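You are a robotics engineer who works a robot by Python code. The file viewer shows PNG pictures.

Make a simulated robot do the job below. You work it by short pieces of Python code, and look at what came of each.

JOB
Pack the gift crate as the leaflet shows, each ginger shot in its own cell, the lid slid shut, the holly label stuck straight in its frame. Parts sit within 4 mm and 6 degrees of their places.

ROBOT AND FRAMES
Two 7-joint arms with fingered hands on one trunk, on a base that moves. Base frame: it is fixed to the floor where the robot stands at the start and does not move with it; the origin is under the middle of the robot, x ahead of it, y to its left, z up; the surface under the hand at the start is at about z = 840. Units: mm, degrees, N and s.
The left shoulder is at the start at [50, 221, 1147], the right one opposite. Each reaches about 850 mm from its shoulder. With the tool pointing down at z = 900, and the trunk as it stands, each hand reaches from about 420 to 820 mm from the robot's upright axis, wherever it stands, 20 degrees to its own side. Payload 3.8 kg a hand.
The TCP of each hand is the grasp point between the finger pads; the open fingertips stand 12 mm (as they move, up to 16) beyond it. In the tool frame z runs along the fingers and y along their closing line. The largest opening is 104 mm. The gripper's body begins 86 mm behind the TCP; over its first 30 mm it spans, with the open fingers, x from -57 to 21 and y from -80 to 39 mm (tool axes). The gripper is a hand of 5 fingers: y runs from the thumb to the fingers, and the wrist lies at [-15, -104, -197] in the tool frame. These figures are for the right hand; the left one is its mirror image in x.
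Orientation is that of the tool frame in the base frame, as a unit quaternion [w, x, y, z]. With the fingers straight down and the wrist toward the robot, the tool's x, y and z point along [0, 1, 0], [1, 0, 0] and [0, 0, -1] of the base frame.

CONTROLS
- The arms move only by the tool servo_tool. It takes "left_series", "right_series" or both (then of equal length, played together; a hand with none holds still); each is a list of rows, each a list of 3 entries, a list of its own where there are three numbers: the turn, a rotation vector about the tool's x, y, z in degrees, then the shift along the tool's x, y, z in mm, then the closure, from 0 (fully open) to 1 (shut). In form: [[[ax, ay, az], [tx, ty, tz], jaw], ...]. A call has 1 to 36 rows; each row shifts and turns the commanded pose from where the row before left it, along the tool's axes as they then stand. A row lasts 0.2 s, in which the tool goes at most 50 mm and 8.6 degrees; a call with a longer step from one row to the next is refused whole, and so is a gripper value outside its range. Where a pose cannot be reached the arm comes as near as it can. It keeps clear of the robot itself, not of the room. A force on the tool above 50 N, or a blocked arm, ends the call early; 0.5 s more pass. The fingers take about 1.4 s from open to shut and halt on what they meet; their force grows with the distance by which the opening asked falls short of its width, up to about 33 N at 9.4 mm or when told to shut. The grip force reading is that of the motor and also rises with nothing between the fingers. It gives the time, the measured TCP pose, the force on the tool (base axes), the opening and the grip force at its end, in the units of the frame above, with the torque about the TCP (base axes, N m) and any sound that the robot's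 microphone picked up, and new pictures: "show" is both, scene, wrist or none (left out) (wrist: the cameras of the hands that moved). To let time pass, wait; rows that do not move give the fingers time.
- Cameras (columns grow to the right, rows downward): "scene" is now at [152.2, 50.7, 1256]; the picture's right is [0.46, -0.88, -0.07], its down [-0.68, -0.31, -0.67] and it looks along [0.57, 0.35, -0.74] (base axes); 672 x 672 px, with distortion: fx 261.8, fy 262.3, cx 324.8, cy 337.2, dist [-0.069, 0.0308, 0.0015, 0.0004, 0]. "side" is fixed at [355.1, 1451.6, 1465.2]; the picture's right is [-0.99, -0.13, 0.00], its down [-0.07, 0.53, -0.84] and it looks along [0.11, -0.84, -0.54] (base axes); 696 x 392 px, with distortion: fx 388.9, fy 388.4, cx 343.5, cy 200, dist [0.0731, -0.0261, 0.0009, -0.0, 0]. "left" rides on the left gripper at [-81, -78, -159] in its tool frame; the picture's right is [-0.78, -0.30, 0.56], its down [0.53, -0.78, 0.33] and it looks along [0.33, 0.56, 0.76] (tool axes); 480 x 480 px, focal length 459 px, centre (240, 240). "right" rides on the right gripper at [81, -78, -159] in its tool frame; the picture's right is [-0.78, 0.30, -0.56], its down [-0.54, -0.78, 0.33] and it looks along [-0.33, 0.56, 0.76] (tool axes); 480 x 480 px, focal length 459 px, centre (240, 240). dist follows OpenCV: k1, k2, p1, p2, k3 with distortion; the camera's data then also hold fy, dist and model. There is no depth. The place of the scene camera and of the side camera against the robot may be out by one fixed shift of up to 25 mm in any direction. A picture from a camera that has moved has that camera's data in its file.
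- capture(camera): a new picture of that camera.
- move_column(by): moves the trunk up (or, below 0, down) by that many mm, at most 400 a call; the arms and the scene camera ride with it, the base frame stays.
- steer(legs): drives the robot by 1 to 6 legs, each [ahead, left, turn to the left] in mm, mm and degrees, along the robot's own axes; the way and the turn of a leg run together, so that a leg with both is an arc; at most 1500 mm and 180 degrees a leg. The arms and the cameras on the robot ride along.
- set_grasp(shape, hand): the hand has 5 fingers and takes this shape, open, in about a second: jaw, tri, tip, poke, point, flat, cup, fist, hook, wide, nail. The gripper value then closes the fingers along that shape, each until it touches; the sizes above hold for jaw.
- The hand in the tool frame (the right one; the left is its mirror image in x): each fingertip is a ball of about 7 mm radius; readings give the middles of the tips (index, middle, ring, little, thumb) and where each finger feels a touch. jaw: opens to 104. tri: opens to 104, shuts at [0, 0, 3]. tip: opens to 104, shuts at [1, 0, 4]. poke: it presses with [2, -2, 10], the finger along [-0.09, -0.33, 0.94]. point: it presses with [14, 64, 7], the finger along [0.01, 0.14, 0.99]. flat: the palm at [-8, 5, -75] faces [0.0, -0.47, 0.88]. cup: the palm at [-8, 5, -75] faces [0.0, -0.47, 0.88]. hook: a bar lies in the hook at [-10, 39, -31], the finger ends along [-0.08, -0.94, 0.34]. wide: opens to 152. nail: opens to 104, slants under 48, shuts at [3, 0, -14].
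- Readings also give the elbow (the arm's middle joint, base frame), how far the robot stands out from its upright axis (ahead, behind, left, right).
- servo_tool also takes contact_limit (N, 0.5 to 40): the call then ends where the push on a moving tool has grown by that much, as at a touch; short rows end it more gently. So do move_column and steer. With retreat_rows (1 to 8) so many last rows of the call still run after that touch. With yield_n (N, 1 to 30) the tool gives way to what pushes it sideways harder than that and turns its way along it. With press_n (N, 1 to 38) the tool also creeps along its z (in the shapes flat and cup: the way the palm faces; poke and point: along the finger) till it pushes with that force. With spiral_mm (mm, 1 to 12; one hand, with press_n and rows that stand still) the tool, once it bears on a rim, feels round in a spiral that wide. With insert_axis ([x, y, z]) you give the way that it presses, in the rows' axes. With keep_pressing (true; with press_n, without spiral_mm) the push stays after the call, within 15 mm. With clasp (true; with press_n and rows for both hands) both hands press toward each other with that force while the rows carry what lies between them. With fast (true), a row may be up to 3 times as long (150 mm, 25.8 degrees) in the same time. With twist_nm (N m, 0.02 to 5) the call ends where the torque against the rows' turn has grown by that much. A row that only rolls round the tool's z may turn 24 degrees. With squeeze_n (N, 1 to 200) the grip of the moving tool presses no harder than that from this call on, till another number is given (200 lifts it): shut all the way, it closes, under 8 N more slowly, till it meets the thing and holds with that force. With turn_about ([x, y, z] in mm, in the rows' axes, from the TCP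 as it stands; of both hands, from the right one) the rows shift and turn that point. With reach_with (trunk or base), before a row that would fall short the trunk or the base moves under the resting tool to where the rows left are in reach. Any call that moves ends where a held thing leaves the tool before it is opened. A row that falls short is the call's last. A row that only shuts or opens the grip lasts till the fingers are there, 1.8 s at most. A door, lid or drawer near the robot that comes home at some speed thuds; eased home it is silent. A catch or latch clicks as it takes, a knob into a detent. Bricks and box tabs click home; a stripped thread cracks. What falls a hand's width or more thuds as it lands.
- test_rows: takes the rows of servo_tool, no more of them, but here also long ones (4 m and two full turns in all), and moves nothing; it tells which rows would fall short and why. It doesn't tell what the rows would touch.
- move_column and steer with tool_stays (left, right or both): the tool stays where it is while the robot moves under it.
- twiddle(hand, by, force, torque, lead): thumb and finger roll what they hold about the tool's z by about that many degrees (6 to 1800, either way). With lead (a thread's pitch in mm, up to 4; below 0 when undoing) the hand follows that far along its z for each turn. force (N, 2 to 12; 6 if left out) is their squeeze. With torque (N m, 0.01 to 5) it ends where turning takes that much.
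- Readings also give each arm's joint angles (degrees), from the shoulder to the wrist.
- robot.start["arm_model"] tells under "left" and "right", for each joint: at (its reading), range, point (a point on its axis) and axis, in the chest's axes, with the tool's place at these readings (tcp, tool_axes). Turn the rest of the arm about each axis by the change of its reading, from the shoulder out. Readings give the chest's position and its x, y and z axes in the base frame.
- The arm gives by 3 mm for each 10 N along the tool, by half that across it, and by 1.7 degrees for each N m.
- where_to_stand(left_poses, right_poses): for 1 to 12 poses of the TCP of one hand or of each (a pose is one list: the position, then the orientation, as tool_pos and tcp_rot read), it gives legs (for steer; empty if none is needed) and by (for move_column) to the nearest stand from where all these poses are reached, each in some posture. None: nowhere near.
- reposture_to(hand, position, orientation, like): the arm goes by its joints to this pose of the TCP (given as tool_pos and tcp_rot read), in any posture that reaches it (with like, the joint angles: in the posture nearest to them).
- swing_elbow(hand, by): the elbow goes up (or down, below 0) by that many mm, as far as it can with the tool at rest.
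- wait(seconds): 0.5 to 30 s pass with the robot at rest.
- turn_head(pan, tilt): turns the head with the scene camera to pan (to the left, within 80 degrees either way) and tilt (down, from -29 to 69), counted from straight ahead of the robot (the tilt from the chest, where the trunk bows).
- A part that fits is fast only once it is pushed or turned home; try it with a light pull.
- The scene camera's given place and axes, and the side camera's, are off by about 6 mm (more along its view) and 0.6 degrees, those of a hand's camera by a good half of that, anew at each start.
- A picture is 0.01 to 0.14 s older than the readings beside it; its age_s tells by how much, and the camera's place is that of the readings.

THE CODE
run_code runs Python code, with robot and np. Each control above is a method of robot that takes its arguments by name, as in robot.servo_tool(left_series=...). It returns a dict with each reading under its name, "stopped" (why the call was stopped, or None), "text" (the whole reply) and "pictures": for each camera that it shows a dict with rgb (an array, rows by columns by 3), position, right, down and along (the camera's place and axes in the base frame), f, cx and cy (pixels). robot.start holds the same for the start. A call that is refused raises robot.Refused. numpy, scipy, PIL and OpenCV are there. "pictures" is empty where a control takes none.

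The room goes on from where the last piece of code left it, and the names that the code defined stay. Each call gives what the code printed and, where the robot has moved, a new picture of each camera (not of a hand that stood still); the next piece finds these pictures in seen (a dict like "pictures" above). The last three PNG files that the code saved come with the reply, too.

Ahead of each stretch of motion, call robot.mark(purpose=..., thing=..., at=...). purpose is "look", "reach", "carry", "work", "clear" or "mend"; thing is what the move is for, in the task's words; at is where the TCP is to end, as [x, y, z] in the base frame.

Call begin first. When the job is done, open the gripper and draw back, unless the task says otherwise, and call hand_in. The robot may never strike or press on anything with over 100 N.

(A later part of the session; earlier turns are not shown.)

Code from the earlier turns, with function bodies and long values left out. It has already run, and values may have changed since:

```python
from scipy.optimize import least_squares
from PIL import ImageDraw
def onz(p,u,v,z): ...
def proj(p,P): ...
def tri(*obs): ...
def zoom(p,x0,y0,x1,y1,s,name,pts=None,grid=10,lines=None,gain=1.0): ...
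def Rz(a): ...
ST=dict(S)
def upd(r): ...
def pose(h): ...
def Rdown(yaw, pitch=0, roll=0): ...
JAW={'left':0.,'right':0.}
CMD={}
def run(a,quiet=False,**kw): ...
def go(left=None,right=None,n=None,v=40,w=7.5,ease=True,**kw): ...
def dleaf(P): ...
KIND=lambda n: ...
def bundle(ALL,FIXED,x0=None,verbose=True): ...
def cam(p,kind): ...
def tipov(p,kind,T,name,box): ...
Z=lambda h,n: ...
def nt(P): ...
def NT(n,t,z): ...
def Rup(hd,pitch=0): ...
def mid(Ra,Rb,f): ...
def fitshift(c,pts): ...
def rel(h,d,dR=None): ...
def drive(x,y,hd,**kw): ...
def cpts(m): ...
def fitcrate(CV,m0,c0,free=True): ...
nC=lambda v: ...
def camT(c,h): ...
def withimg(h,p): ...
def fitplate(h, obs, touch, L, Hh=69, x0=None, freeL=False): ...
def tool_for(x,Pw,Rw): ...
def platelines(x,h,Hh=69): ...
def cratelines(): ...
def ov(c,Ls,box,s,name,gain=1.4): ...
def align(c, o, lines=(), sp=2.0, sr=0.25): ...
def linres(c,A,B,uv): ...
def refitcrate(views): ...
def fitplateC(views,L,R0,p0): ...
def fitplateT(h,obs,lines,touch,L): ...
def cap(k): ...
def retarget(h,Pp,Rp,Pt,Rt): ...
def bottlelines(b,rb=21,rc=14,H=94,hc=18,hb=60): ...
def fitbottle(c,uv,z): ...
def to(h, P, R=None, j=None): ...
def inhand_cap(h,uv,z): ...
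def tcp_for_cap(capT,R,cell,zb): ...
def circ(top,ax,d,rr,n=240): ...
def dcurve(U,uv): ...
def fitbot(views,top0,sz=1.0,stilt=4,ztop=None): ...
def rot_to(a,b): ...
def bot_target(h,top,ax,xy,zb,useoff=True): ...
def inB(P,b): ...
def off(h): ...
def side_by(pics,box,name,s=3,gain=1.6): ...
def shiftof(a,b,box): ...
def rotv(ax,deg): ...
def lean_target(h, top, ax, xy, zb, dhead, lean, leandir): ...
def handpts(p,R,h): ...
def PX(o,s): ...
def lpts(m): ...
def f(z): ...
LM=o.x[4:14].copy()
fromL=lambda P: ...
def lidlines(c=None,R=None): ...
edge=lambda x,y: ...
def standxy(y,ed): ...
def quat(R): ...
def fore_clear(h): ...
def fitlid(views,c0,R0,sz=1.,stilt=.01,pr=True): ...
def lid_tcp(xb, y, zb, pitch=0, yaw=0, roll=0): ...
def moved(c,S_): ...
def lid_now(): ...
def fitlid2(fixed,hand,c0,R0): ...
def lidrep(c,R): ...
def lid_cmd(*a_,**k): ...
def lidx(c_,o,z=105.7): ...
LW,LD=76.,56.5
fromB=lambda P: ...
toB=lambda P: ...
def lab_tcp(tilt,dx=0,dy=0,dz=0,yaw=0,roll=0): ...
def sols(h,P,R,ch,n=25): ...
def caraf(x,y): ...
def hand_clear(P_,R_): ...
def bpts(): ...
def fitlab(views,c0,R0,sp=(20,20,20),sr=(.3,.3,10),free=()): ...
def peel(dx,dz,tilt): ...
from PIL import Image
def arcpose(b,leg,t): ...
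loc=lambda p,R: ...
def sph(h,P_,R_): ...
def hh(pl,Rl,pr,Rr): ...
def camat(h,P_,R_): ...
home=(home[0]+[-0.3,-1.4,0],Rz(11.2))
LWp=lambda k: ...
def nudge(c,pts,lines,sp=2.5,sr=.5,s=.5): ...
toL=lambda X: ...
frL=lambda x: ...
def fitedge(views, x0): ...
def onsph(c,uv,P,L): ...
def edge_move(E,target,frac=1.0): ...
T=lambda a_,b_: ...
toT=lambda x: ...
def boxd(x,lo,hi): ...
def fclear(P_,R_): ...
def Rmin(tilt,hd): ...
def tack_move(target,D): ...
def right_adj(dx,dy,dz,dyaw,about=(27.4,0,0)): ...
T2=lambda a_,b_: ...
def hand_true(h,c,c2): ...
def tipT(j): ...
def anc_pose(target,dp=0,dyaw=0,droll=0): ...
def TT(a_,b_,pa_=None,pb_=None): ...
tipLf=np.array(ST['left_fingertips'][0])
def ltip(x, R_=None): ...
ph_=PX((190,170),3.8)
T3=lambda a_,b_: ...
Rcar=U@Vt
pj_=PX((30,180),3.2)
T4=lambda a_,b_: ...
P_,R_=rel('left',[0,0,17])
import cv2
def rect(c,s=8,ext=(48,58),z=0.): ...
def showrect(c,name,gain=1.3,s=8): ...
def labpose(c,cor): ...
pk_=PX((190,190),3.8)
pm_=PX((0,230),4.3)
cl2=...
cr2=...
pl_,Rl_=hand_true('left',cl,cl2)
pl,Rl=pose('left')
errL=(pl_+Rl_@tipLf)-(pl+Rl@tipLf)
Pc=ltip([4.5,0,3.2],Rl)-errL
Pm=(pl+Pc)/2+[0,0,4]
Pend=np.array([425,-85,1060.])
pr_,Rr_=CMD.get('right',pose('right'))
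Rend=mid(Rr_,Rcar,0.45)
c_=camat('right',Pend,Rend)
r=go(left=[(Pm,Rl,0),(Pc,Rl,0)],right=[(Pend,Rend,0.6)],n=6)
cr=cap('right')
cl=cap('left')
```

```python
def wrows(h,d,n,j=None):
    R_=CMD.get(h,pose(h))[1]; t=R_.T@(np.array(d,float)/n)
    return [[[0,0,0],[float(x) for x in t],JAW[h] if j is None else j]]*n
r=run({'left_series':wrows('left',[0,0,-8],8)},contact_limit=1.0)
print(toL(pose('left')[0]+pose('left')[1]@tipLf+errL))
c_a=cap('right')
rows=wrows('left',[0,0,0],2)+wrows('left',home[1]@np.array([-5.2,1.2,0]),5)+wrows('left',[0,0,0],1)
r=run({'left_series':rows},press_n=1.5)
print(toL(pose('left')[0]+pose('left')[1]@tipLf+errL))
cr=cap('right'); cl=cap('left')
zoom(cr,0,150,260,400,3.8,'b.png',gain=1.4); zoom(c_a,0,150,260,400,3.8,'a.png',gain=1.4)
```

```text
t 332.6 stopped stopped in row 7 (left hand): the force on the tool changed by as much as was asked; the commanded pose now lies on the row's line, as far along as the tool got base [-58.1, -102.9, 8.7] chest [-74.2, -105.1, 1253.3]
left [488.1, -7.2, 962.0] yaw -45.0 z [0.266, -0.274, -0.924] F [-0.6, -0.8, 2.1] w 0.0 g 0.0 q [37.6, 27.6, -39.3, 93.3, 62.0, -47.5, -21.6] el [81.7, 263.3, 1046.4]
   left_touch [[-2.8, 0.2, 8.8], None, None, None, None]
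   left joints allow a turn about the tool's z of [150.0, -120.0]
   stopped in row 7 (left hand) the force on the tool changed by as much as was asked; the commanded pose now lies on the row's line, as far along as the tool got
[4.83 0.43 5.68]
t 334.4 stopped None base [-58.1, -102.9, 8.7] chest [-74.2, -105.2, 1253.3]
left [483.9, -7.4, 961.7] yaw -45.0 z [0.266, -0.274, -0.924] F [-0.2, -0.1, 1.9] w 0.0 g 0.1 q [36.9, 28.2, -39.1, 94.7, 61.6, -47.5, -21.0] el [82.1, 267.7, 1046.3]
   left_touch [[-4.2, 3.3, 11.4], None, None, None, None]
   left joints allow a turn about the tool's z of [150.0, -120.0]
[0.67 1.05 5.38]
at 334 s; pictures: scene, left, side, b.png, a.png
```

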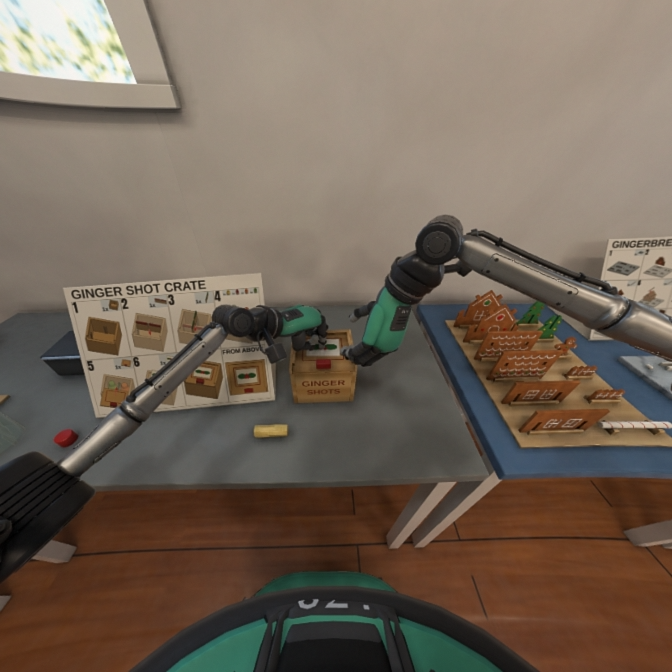

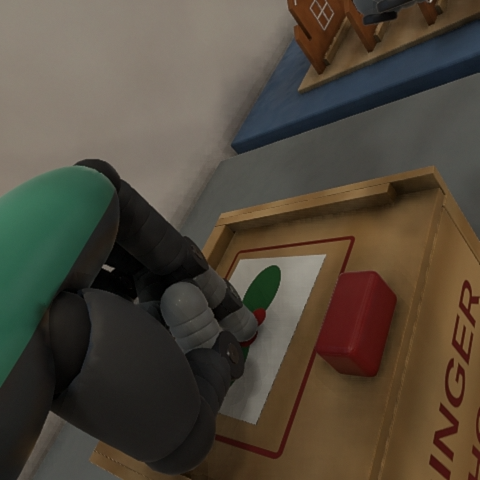

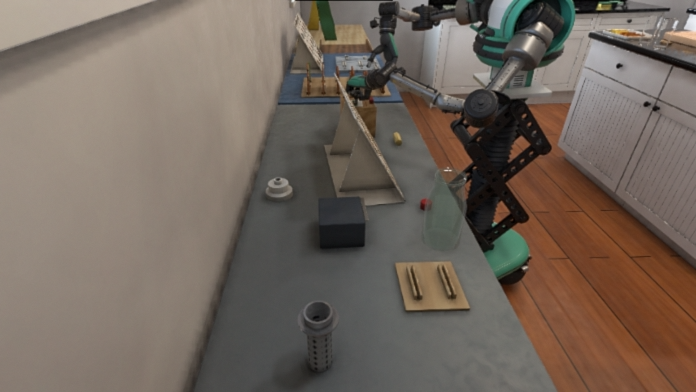

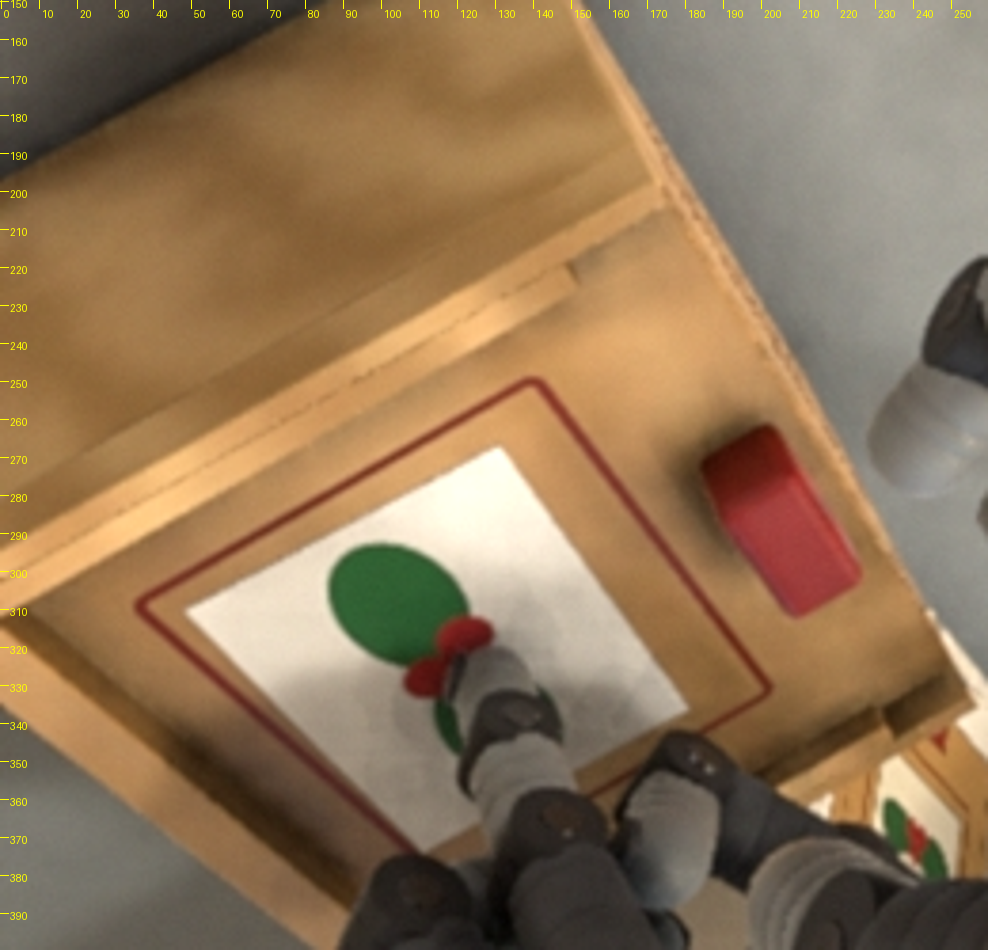

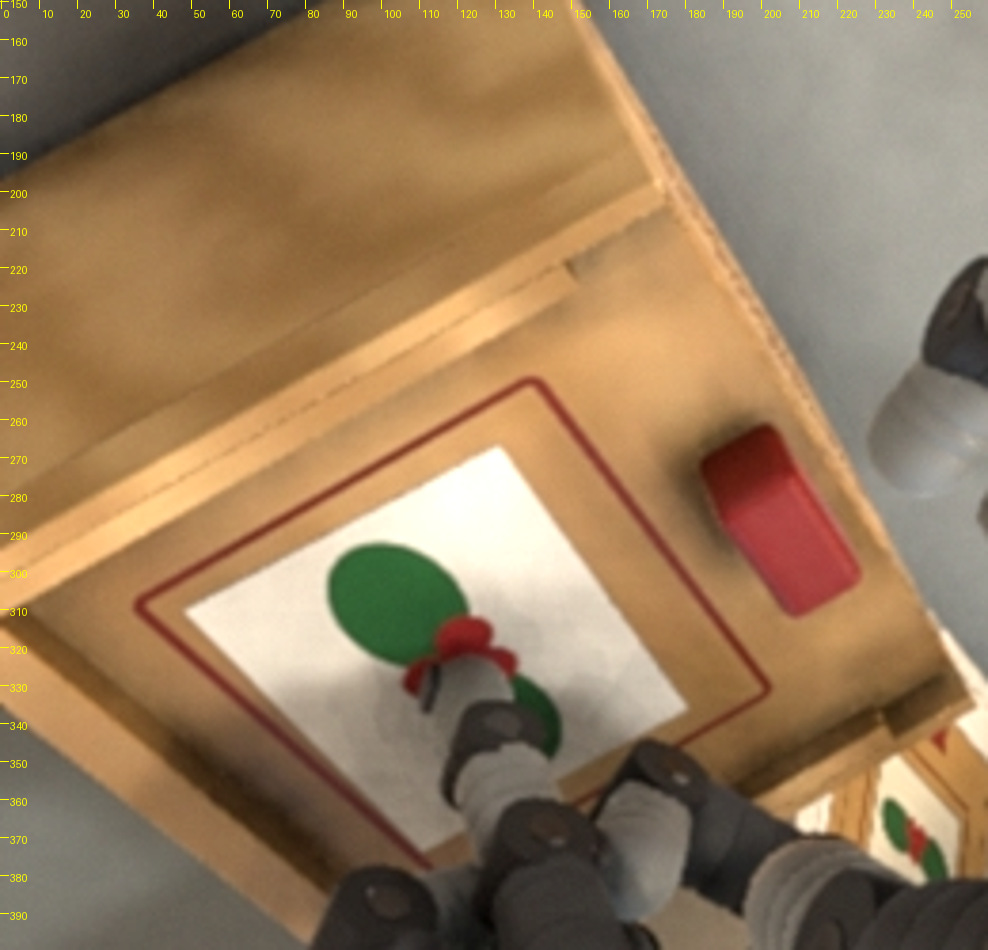

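```python
pn_=PX((0,150),3.8)
pl,Rl=pose('left'); RL=Rdown(-45,22,0)
Pc=ltip([17,20,1.5],RL)-errL
r=go(left=[(pl+[0,0,5],RL,0),(Pc+[0,0,3],RL,0),(Pc,RL,0)],n=4)
rows=wrows('left',[0,0,0],7)+wrows('left',home[1]@np.array([-7,1,0]),7)
r=run({'left_series':rows},press_n=14,keep_pressing=True)
print(toL(pose('left')[0]+pose('left')[1]@tipLf+errL), home[1].T@np.array(ST['left_wrist_force']))
cr=cap('right'); cl=cap('left')
zoom(cr,0,150,260,400,3.8,'b.png',gain=1.4); zoom(cl,190,170,440,430,3.8,'a.png',gain=1.7)
```

```text
t 335.7 stopped None base [-58.1, -102.9, 8.7] chest [-74.1, -105.1, 1253.3]
left [495.4, 14.3, 964.5] yaw -45.1 z [0.263, -0.261, -0.929] F [0.5, -0.4, -0.7] w 0.0 g 0.1 q [38.7, 28.9, -38.2, 91.7, 65.1, -48.6, -24.6] el [86.5, 266.3, 1049.5]
   left joints allow a turn about the tool's z of [140.0, -140.0]
t 339.0 stopped None base [-58.1, -102.9, 8.7] chest [-75.6, -102.2, 1253.3]
left [491.5, 17.2, 960.8] yaw -45.0 z [0.279, -0.267, -0.923] F [1.8, 4.9, 14.2] w 0.0 g 0.0 q [37.2, 29.5, -37.8, 92.5, 65.1, -47.2, -25.2] el [81.6, 271.9, 1049.0]
   left_still pressing with 14
   left_touch [[-3.9, 6.9, 11.4], None, None, None, None]
   left joints allow a turn about the tool's z of [150.0, -130.0]
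[12.95 23.71  4.46] [ 2.72  4.46 14.2 ]
at 339 s; pictures: scene, left, side, b.png, a.png
```

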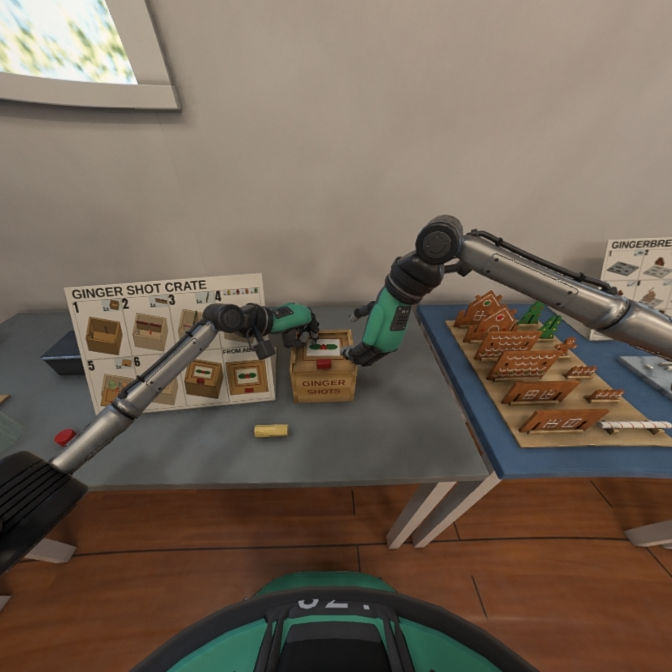

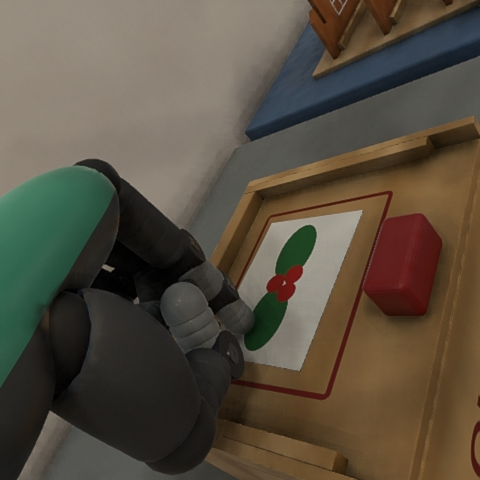

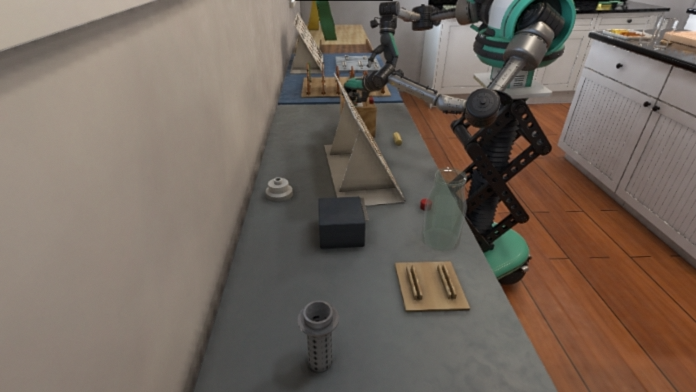

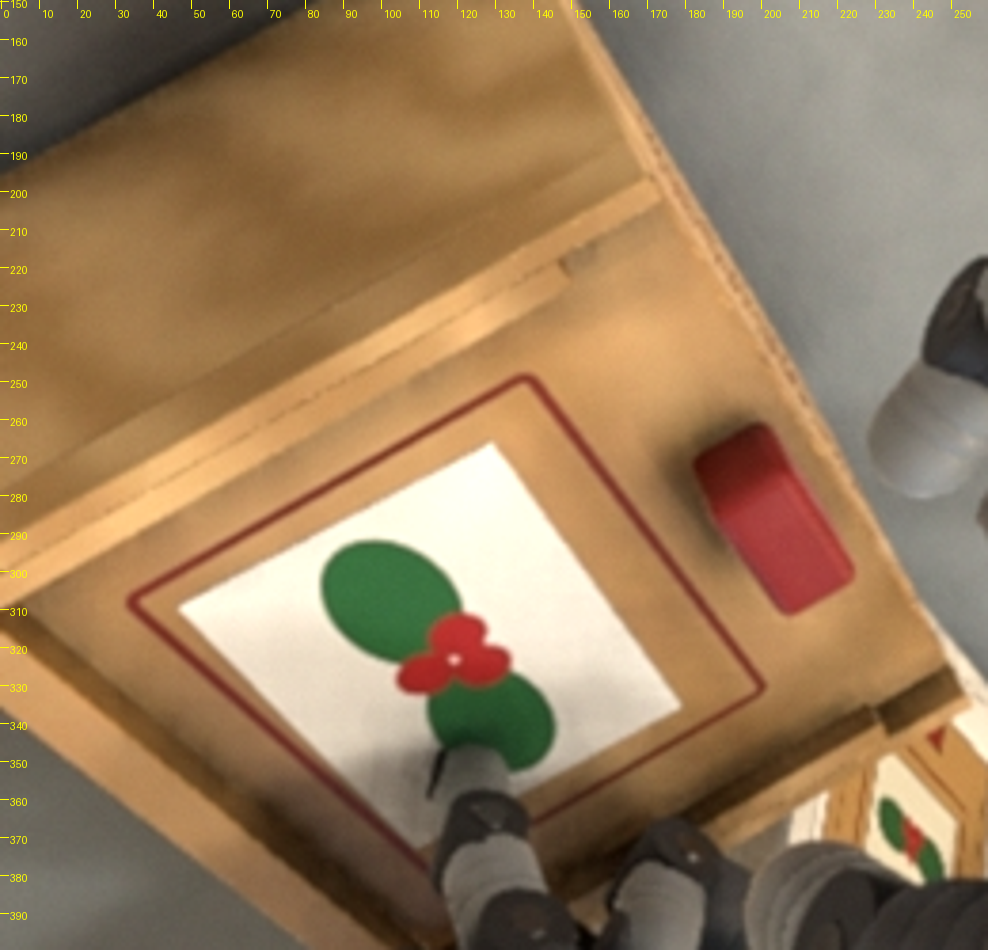

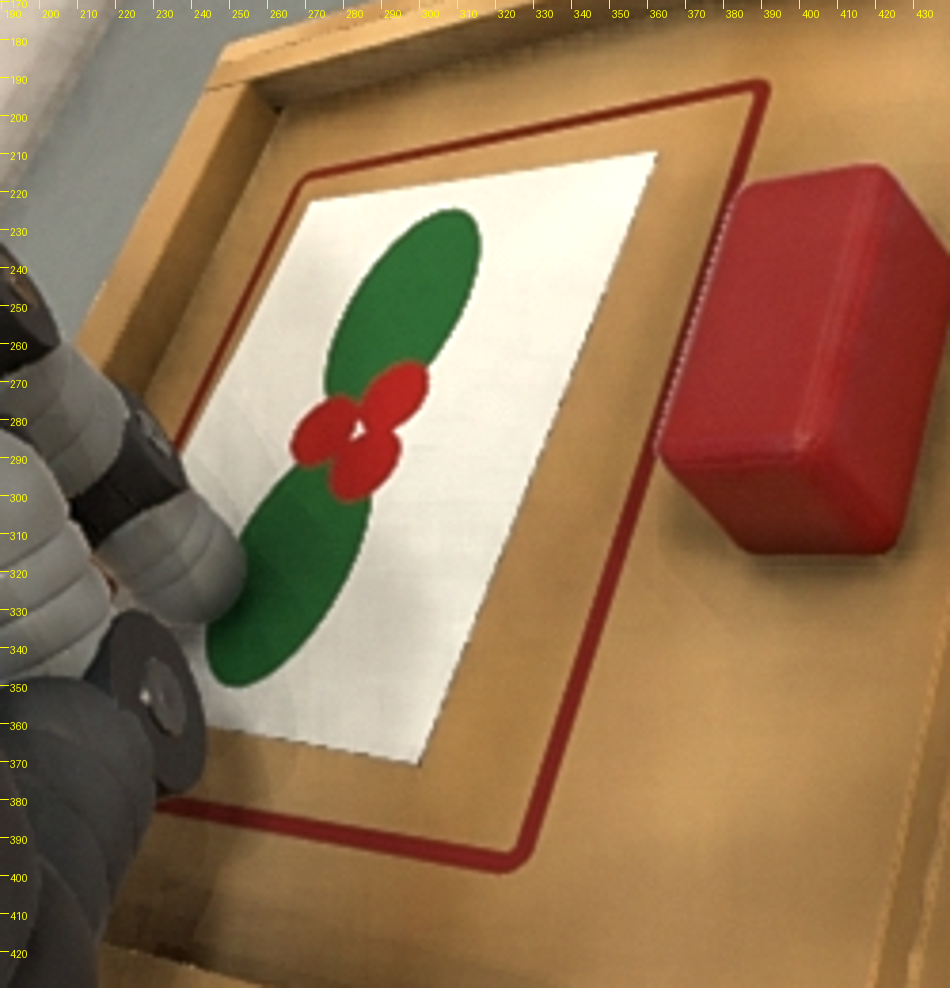

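```python
c_b=cr
rows=wrows('left',home[1]@np.array([-7,4,0]),7)
r=run({'left_series':rows},press_n=14,keep_pressing=True)
print(toL(pose('left')[0]+pose('left')[1]@tipLf+errL), home[1].T@np.array(ST['left_wrist_force']),ST['left_fingertips'][0])
cr=cap('right'); cl=cap('left')
zoom(cr,0,150,260,400,3.8,'b.png',gain=1.4); zoom(cl,190,170,440,430,3.8,'a.png',gain=1.7)
```

```text
t 340.9 stopped None base [-58.1, -102.9, 8.7] chest [-74.0, -105.8, 1254.4]
left [484.7, 16.6, 960.5] yaw -45.1 z [0.279, -0.27, -0.921] F [4.3, 0.7, 13.2] w 0.0 g 0.0 q [36.0, 30.5, -37.5, 94.2, 65.1, -46.8, -24.8] el [72.9, 276.2, 1045.5]
   left_still pressing with 14
   left_touch [[-3.9, 9.0, 11.8], None, None, None, None]
   left joints allow a turn about the tool's z of [150.0, -130.0]
[ 6.16 24.44  4.17] [ 4.35 -0.15 13.2 ] [-1.4, 6.1, 5.1]
at 341 s; pictures: scene, left, side, b.png, a.png
```

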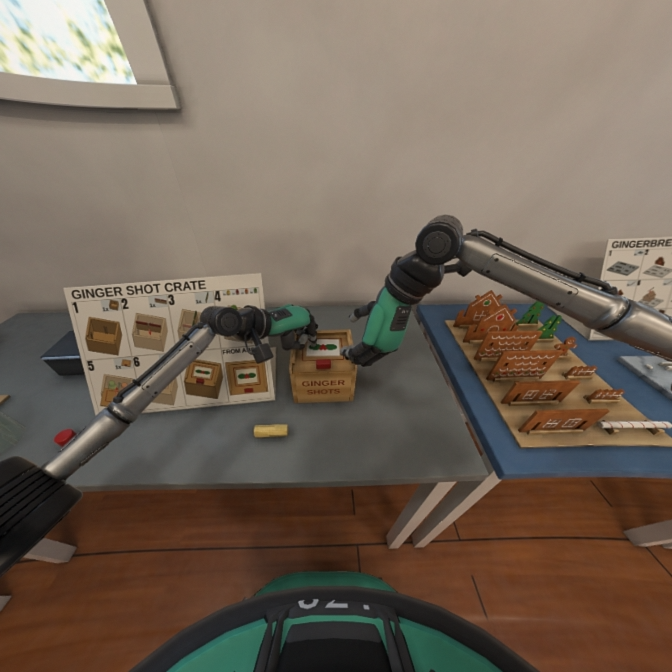

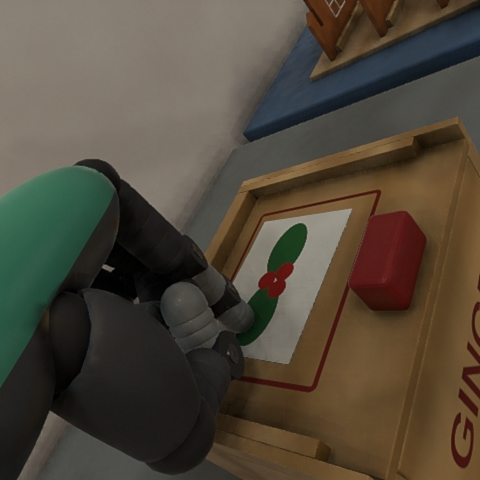

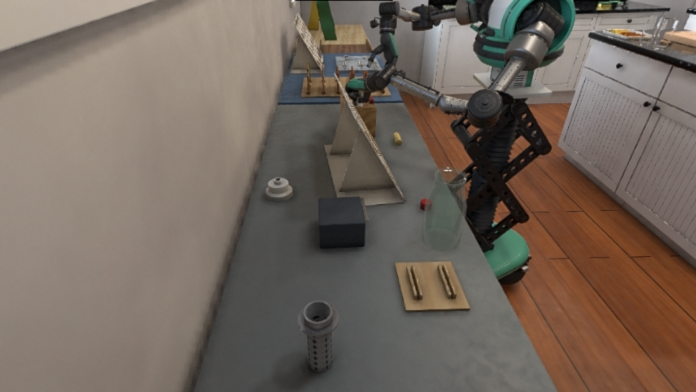

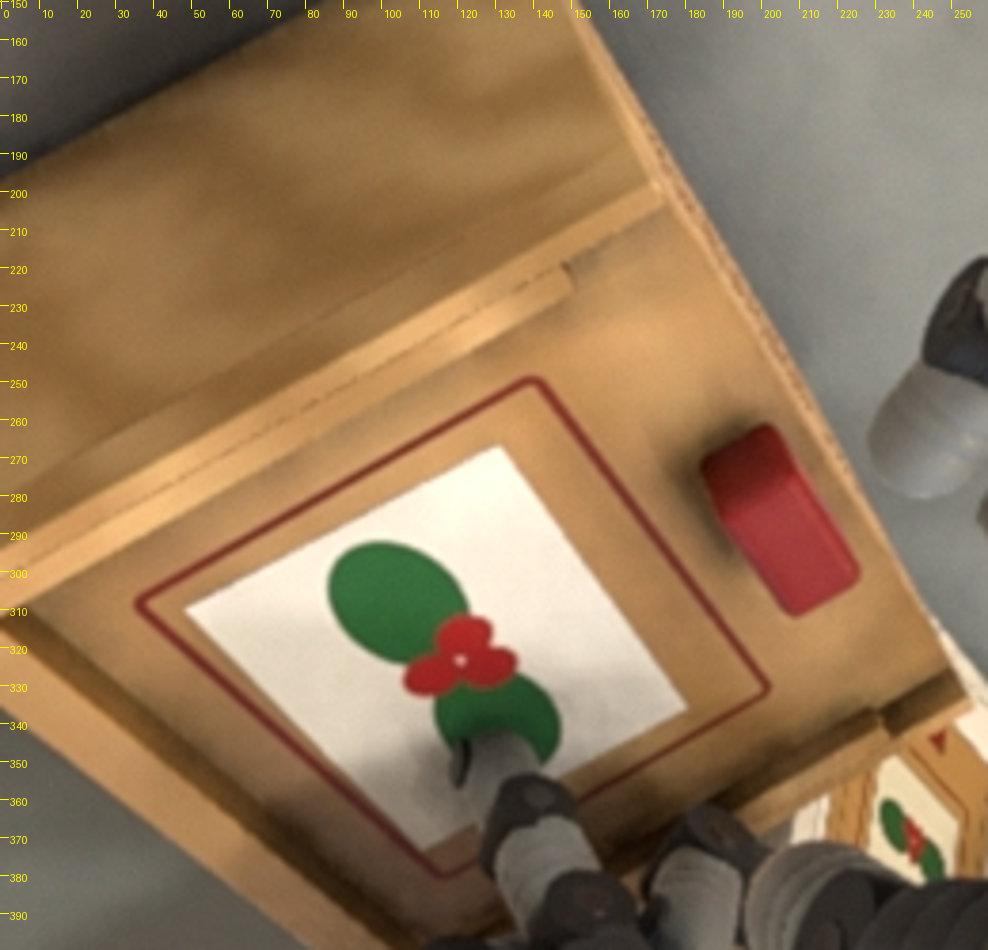

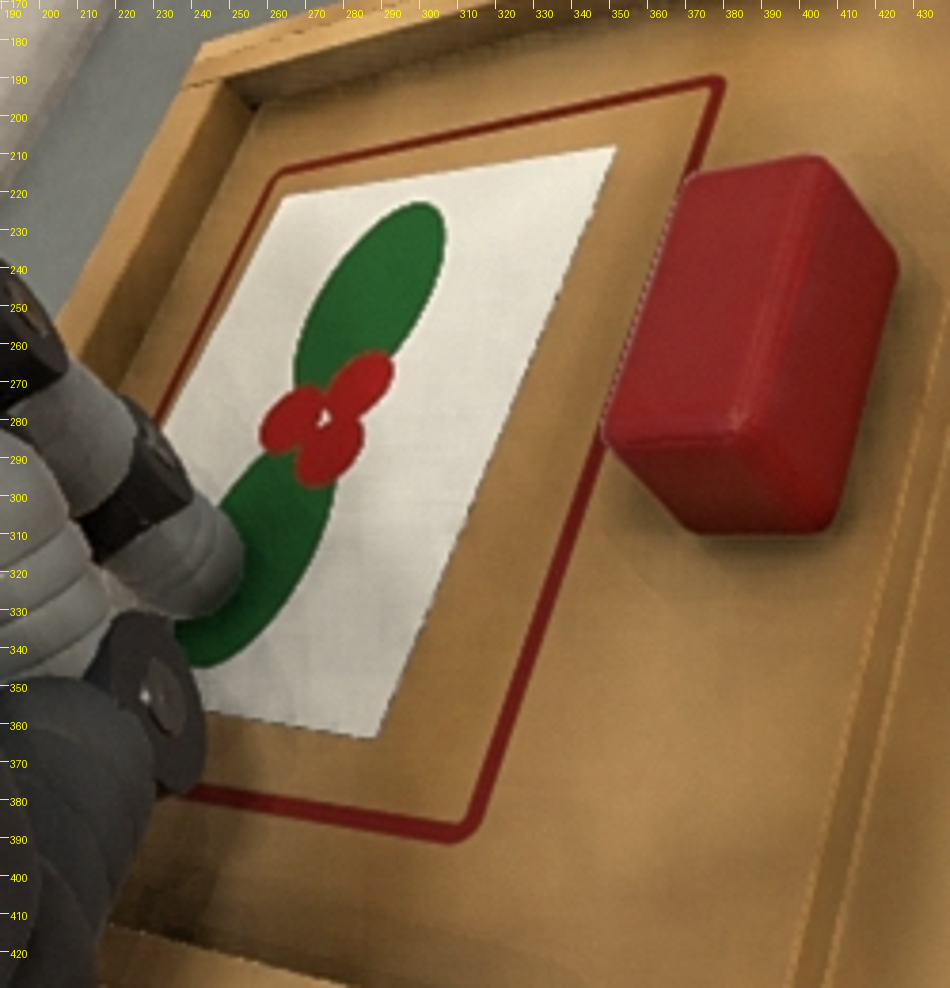

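```python
r=upd(robot.wait(seconds=1.0)); print(home[1].T@np.array(ST['left_mean force']),ST['left_fingertips'][0],ST['left_touch'][0])
cr=cap('right'); cl=cap('left')
ph_=PX((190,170),3.8)
cl2=nudge(cl,{'fFL':ph_(464,838),'fFR':ph_(720,80),'fBR':ph_(277,174)},[('fBR','fBL',ph_(160,410)),('fBL','fFL',ph_(205,790))],sp=5,sr=1.2)
cr2=nudge(cr,{'fFR':pn_(535,378),'fBR':pn_(138,604),'fBL':pn_(442,877),'fFL':pn_(769,688)},[],sp=5,sr=1.2)
labpose(cr2,{'BR':pn_(183,609),'FR':pn_(500,445),'FL':pn_(688,708),'BL':pn_(424,851)})
labpose(cl2,{'BR':ph_(282,198),'FR':ph_(617,146),'FL':ph_(375,740)})
showrect(cr2,'a.png',1.2); showrect(cl2,'b.png',1.6)
zoom(cl,255,195,365,300,9,'c.png',gain=1.6)
```

```text
[ 4.59 -2.5  15.58] [-2.8, -2.1, 1.6] [-5.1, 1.0, 9.8]
nudge [-0.74 -0.41 -3.3  -0.67 -0.84 -0.21] res [-0.   -0.83  0.23  0.46 -0.49 -0.69  0.46 -0.91]
nudge [ 3.75 -0.14 -0.65 -0.02  0.46 -0.25] res [-0.06  0.11 -0.28 -0.2   0.59 -0.15 -0.23  0.27]
{'BR': [31.5, -40.7], 'FR': [-25.0, -37.9], 'FL': [-21.5, 38.7], 'BL': [34.7, 36.5]} -> centre [ 4.92 -0.83] yaw -2.51 res 0.65
{'BR': [31.6, -40.0], 'FR': [-24.9, -38.0], 'FL': [-22.0, 37.9]} -> centre [ 4.8  -1.03] yaw -2.1 res 0.06
at 342 s; pictures: scene, side, a.png, b.png, c.png
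```

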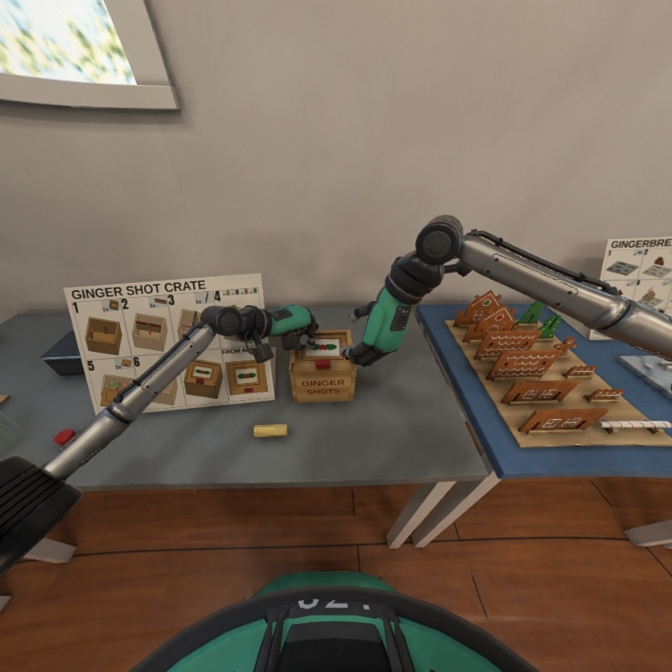

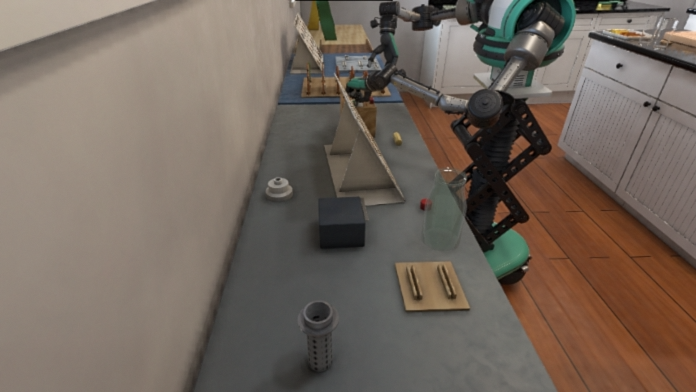

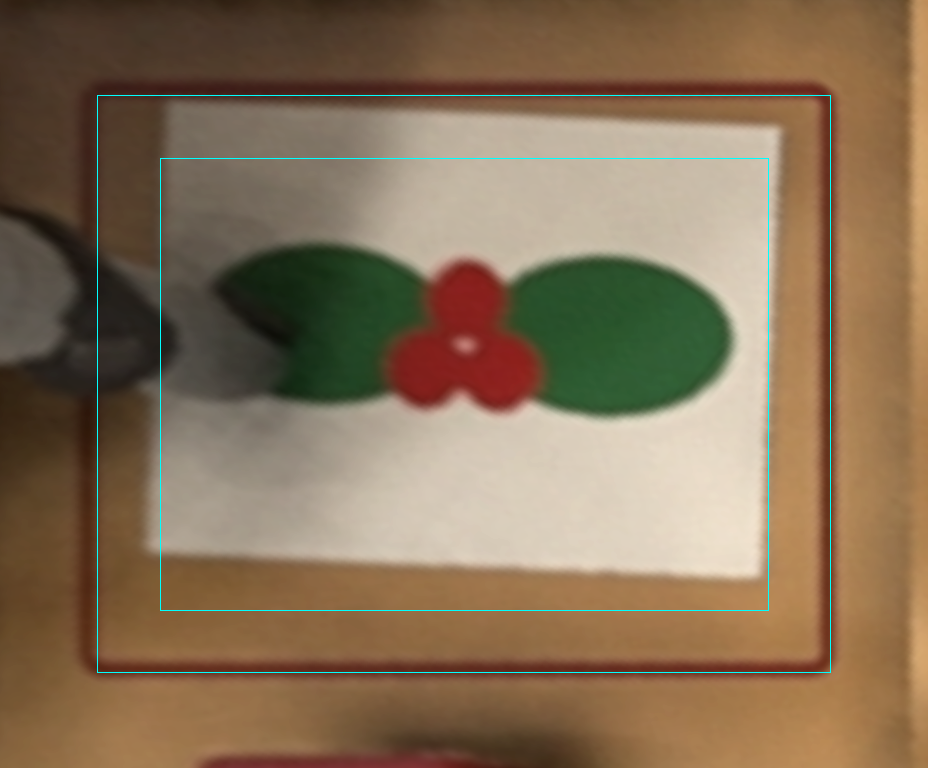

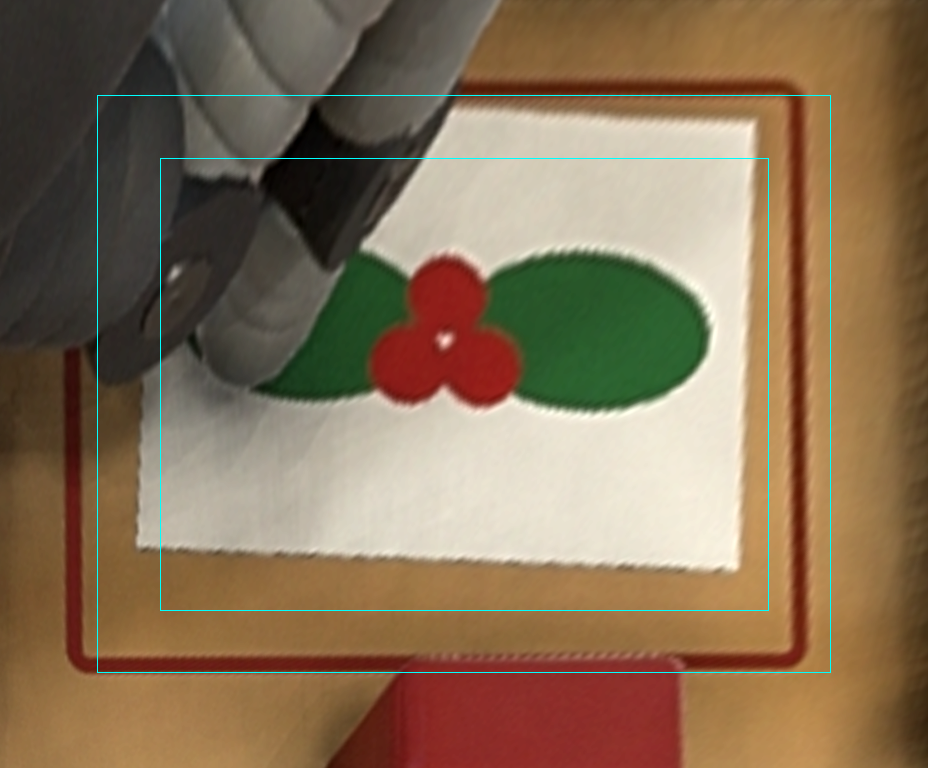

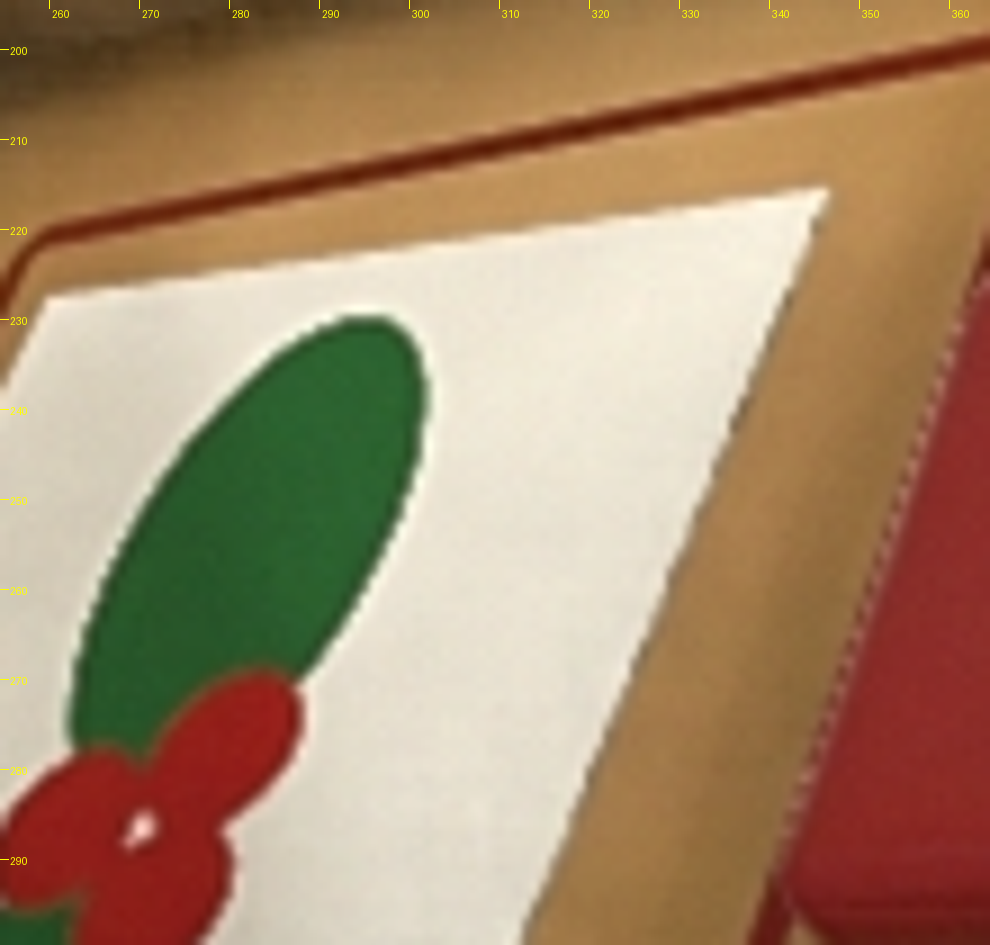

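```python
pl,Rl=pose('left'); CMD.pop('left',None)
r=go(left=[(pl+[0,0,16],Rl,0),(pl+home[1]@np.array([28,-14,22.]),Rl,0)],n=6)
cr=cap('right'); cl=cap('left')
print(ST['left_fingertips'][0],toL(pose('left')[0]+pose('left')[1]@tipLf+errL))
zoom(cr,0,200,260,450,3.8,'b.png',gain=1.4); zoom(cl,200,170,480,480,3.3,'a.png',gain=1.7)
```

```text
t 343.7 stopped None base [-58.1, -102.9, 8.7] chest [-72.3, -103.8, 1253.4]
left [512.8, 8.1, 972.9] yaw -45.1 z [0.267, -0.266, -0.926] F [0.1, -0.7, 0.3] w 0.0 g 0.1 q [41.7, 26.2, -38.6, 87.6, 65.4, -49.2, -25.6] el [101.8, 262.5, 1056.1]
   left joints allow a turn about the tool's z of [90.0, -190.0]
[-2.8, -0.9, 2.8] [32.04 10.66 16.56]
at 344 s; pictures: scene, left, side, b.png, a.png
```

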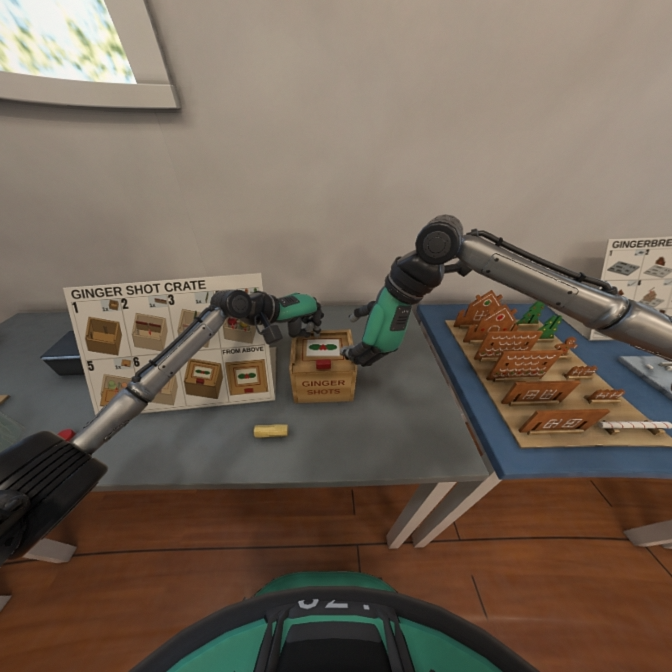

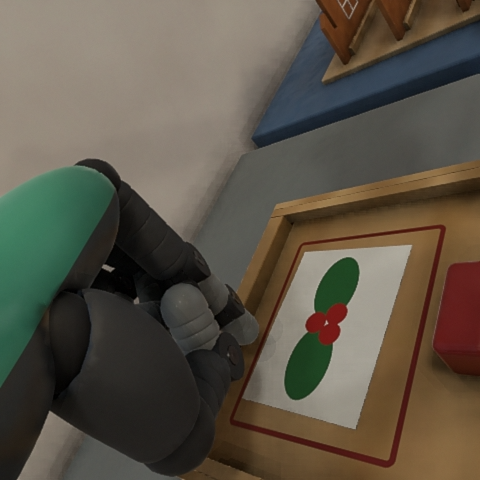

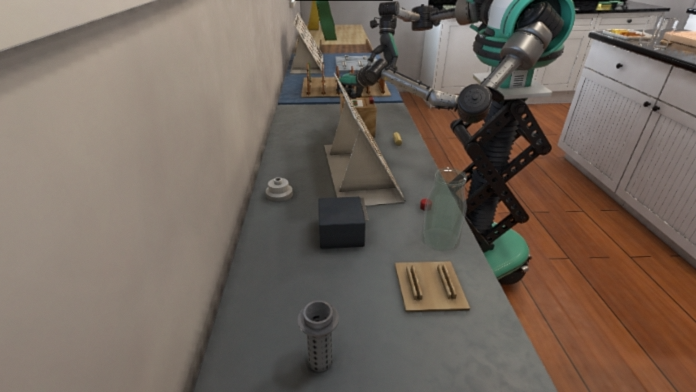

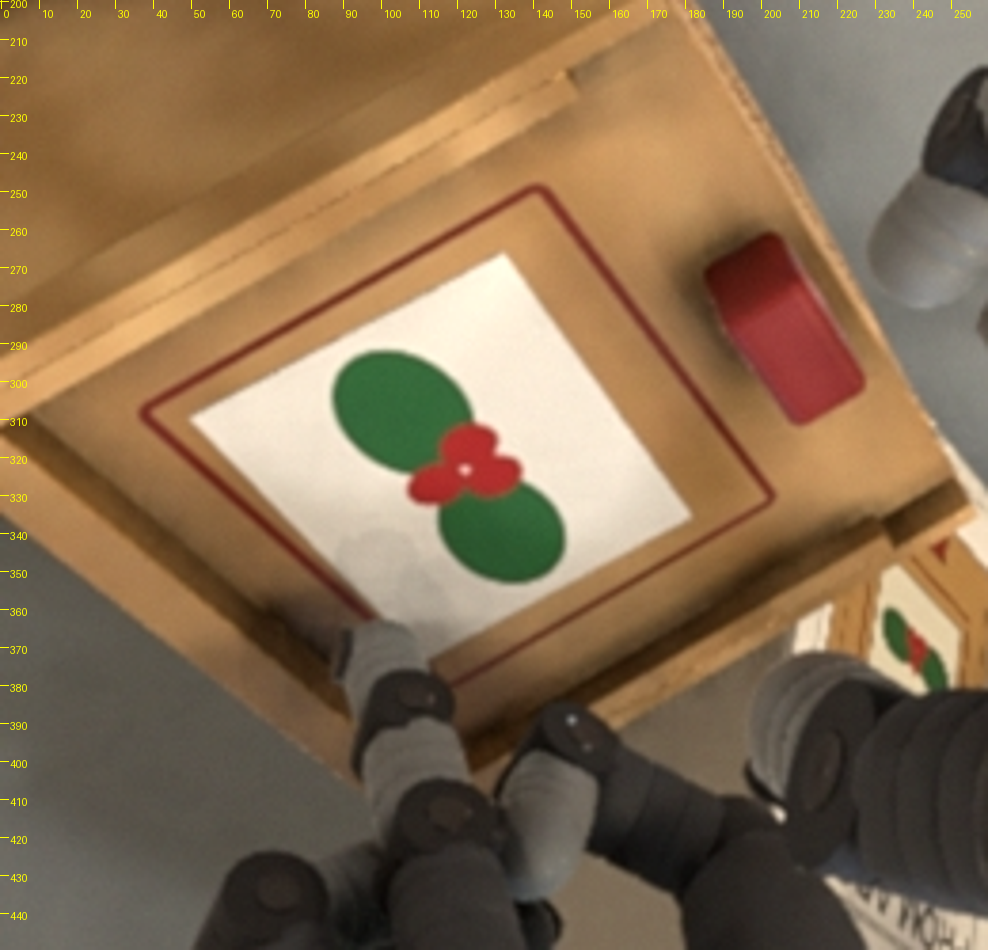

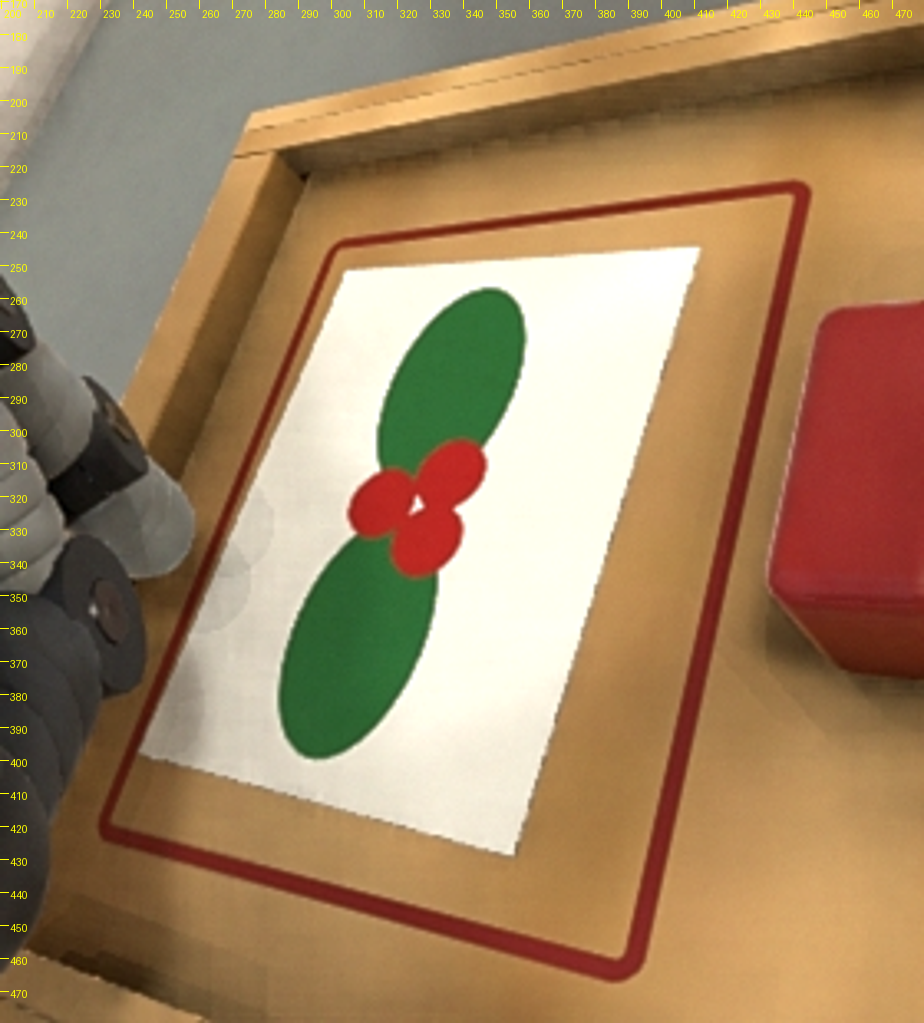

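```python
pq_=PX((200,170),3.3); ps_=PX((0,200),3.8)
cl2=nudge(cl,{'fFL':pq_(628,975),'fFR':pq_(804,186),'fBR':pq_(338,245),'fBL':pq_(103,830)},[],sp=5,sr=1.2)
cr2=nudge(cr,{'fFR':ps_(540,187),'fBR':ps_(143,413),'fFL':ps_(774,497)},[('fBR','fBL',ps_(368,612)),('fBL','fFL',ps_(460,683))],sp=5,sr=1.2)
labpose(cl2,{'BR':pq_(345,270),'FR':pq_(701,246),'FL':pq_(515,857),'BL':pq_(135,752)})
X,e=tri((cr2,*ps_(382,660)),(cl2,*pq_(147,528))); tipnow=toL(X); print('tip',tipnow,e)
d=home[1]@np.array([38.3-tipnow[0],7-tipnow[1],0]); 
rows=wrows('left',d+[0,0,-(tipnow[2]-7-3.5)],3)+wrows('left',[0,0,-7],7)
r=run({'left_series':rows},contact_limit=1.0)
print(toL(pose('left')[0]+pose('left')[1]@tipLf+errL))
c_a=cap('right'); c_l=cap('left')
zoom(c_a,30,260,190,420,6,'a.png',gain=1.5); zoom(c_l,200,230,400,460,4.4,'b.png',gain=1.7)
```

```text
nudge [-2.28 -2.96 -1.75 -0.6  -0.77  0.17] res [-0.07 -0.03  0.55 -0.08 -0.8   0.52  0.2  -0.31]
nudge [ 2.27 -0.41  1.06  0.09  0.13  0.05] res [-0.39 -0.19  0.39  0.19  0.64  0.29 -0.44  0.72]
{'BR': [32.1, -40.5], 'FR': [-24.9, -38.0], 'FL': [-21.9, 37.9], 'BL': [35.6, 35.7]} -> centre [ 5.23 -1.25] yaw -2.43 res 0.56
tip [31.8  12.3  16.76] [0.4, 0.4]
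t 346.2 stopped stopped in row 10 (left hand): the force on the tool changed by as much as was asked; the commanded pose now lies on the row's line, as far along as the tool got base [-58.1, -102.9, 8.7] chest [-72.4, -103.7, 1253.4]
left [519.4, 3.0, 962.9] yaw -45.1 z [0.267, -0.266, -0.926] F [-0.5, -0.6, 1.6] w 0.0 g 0.0 q [41.9, 24.7, -39.1, 84.8, 65.5, -47.9, -27.3] el [107.0, 252.6, 1054.8]
   left_touch [[-2.9, 1.4, 10.2], None, None, None, None]
   left joints allow a turn about the tool's z of [80.0, -190.0]
   stopped in row 10 (left hand) the force on the tool changed by as much as was asked; the commanded pose now lies on the row's line, as far along as the tool got
[37.52  4.38  6.56]
at 346 s; pictures: scene, left, side, a.png, b.png
```

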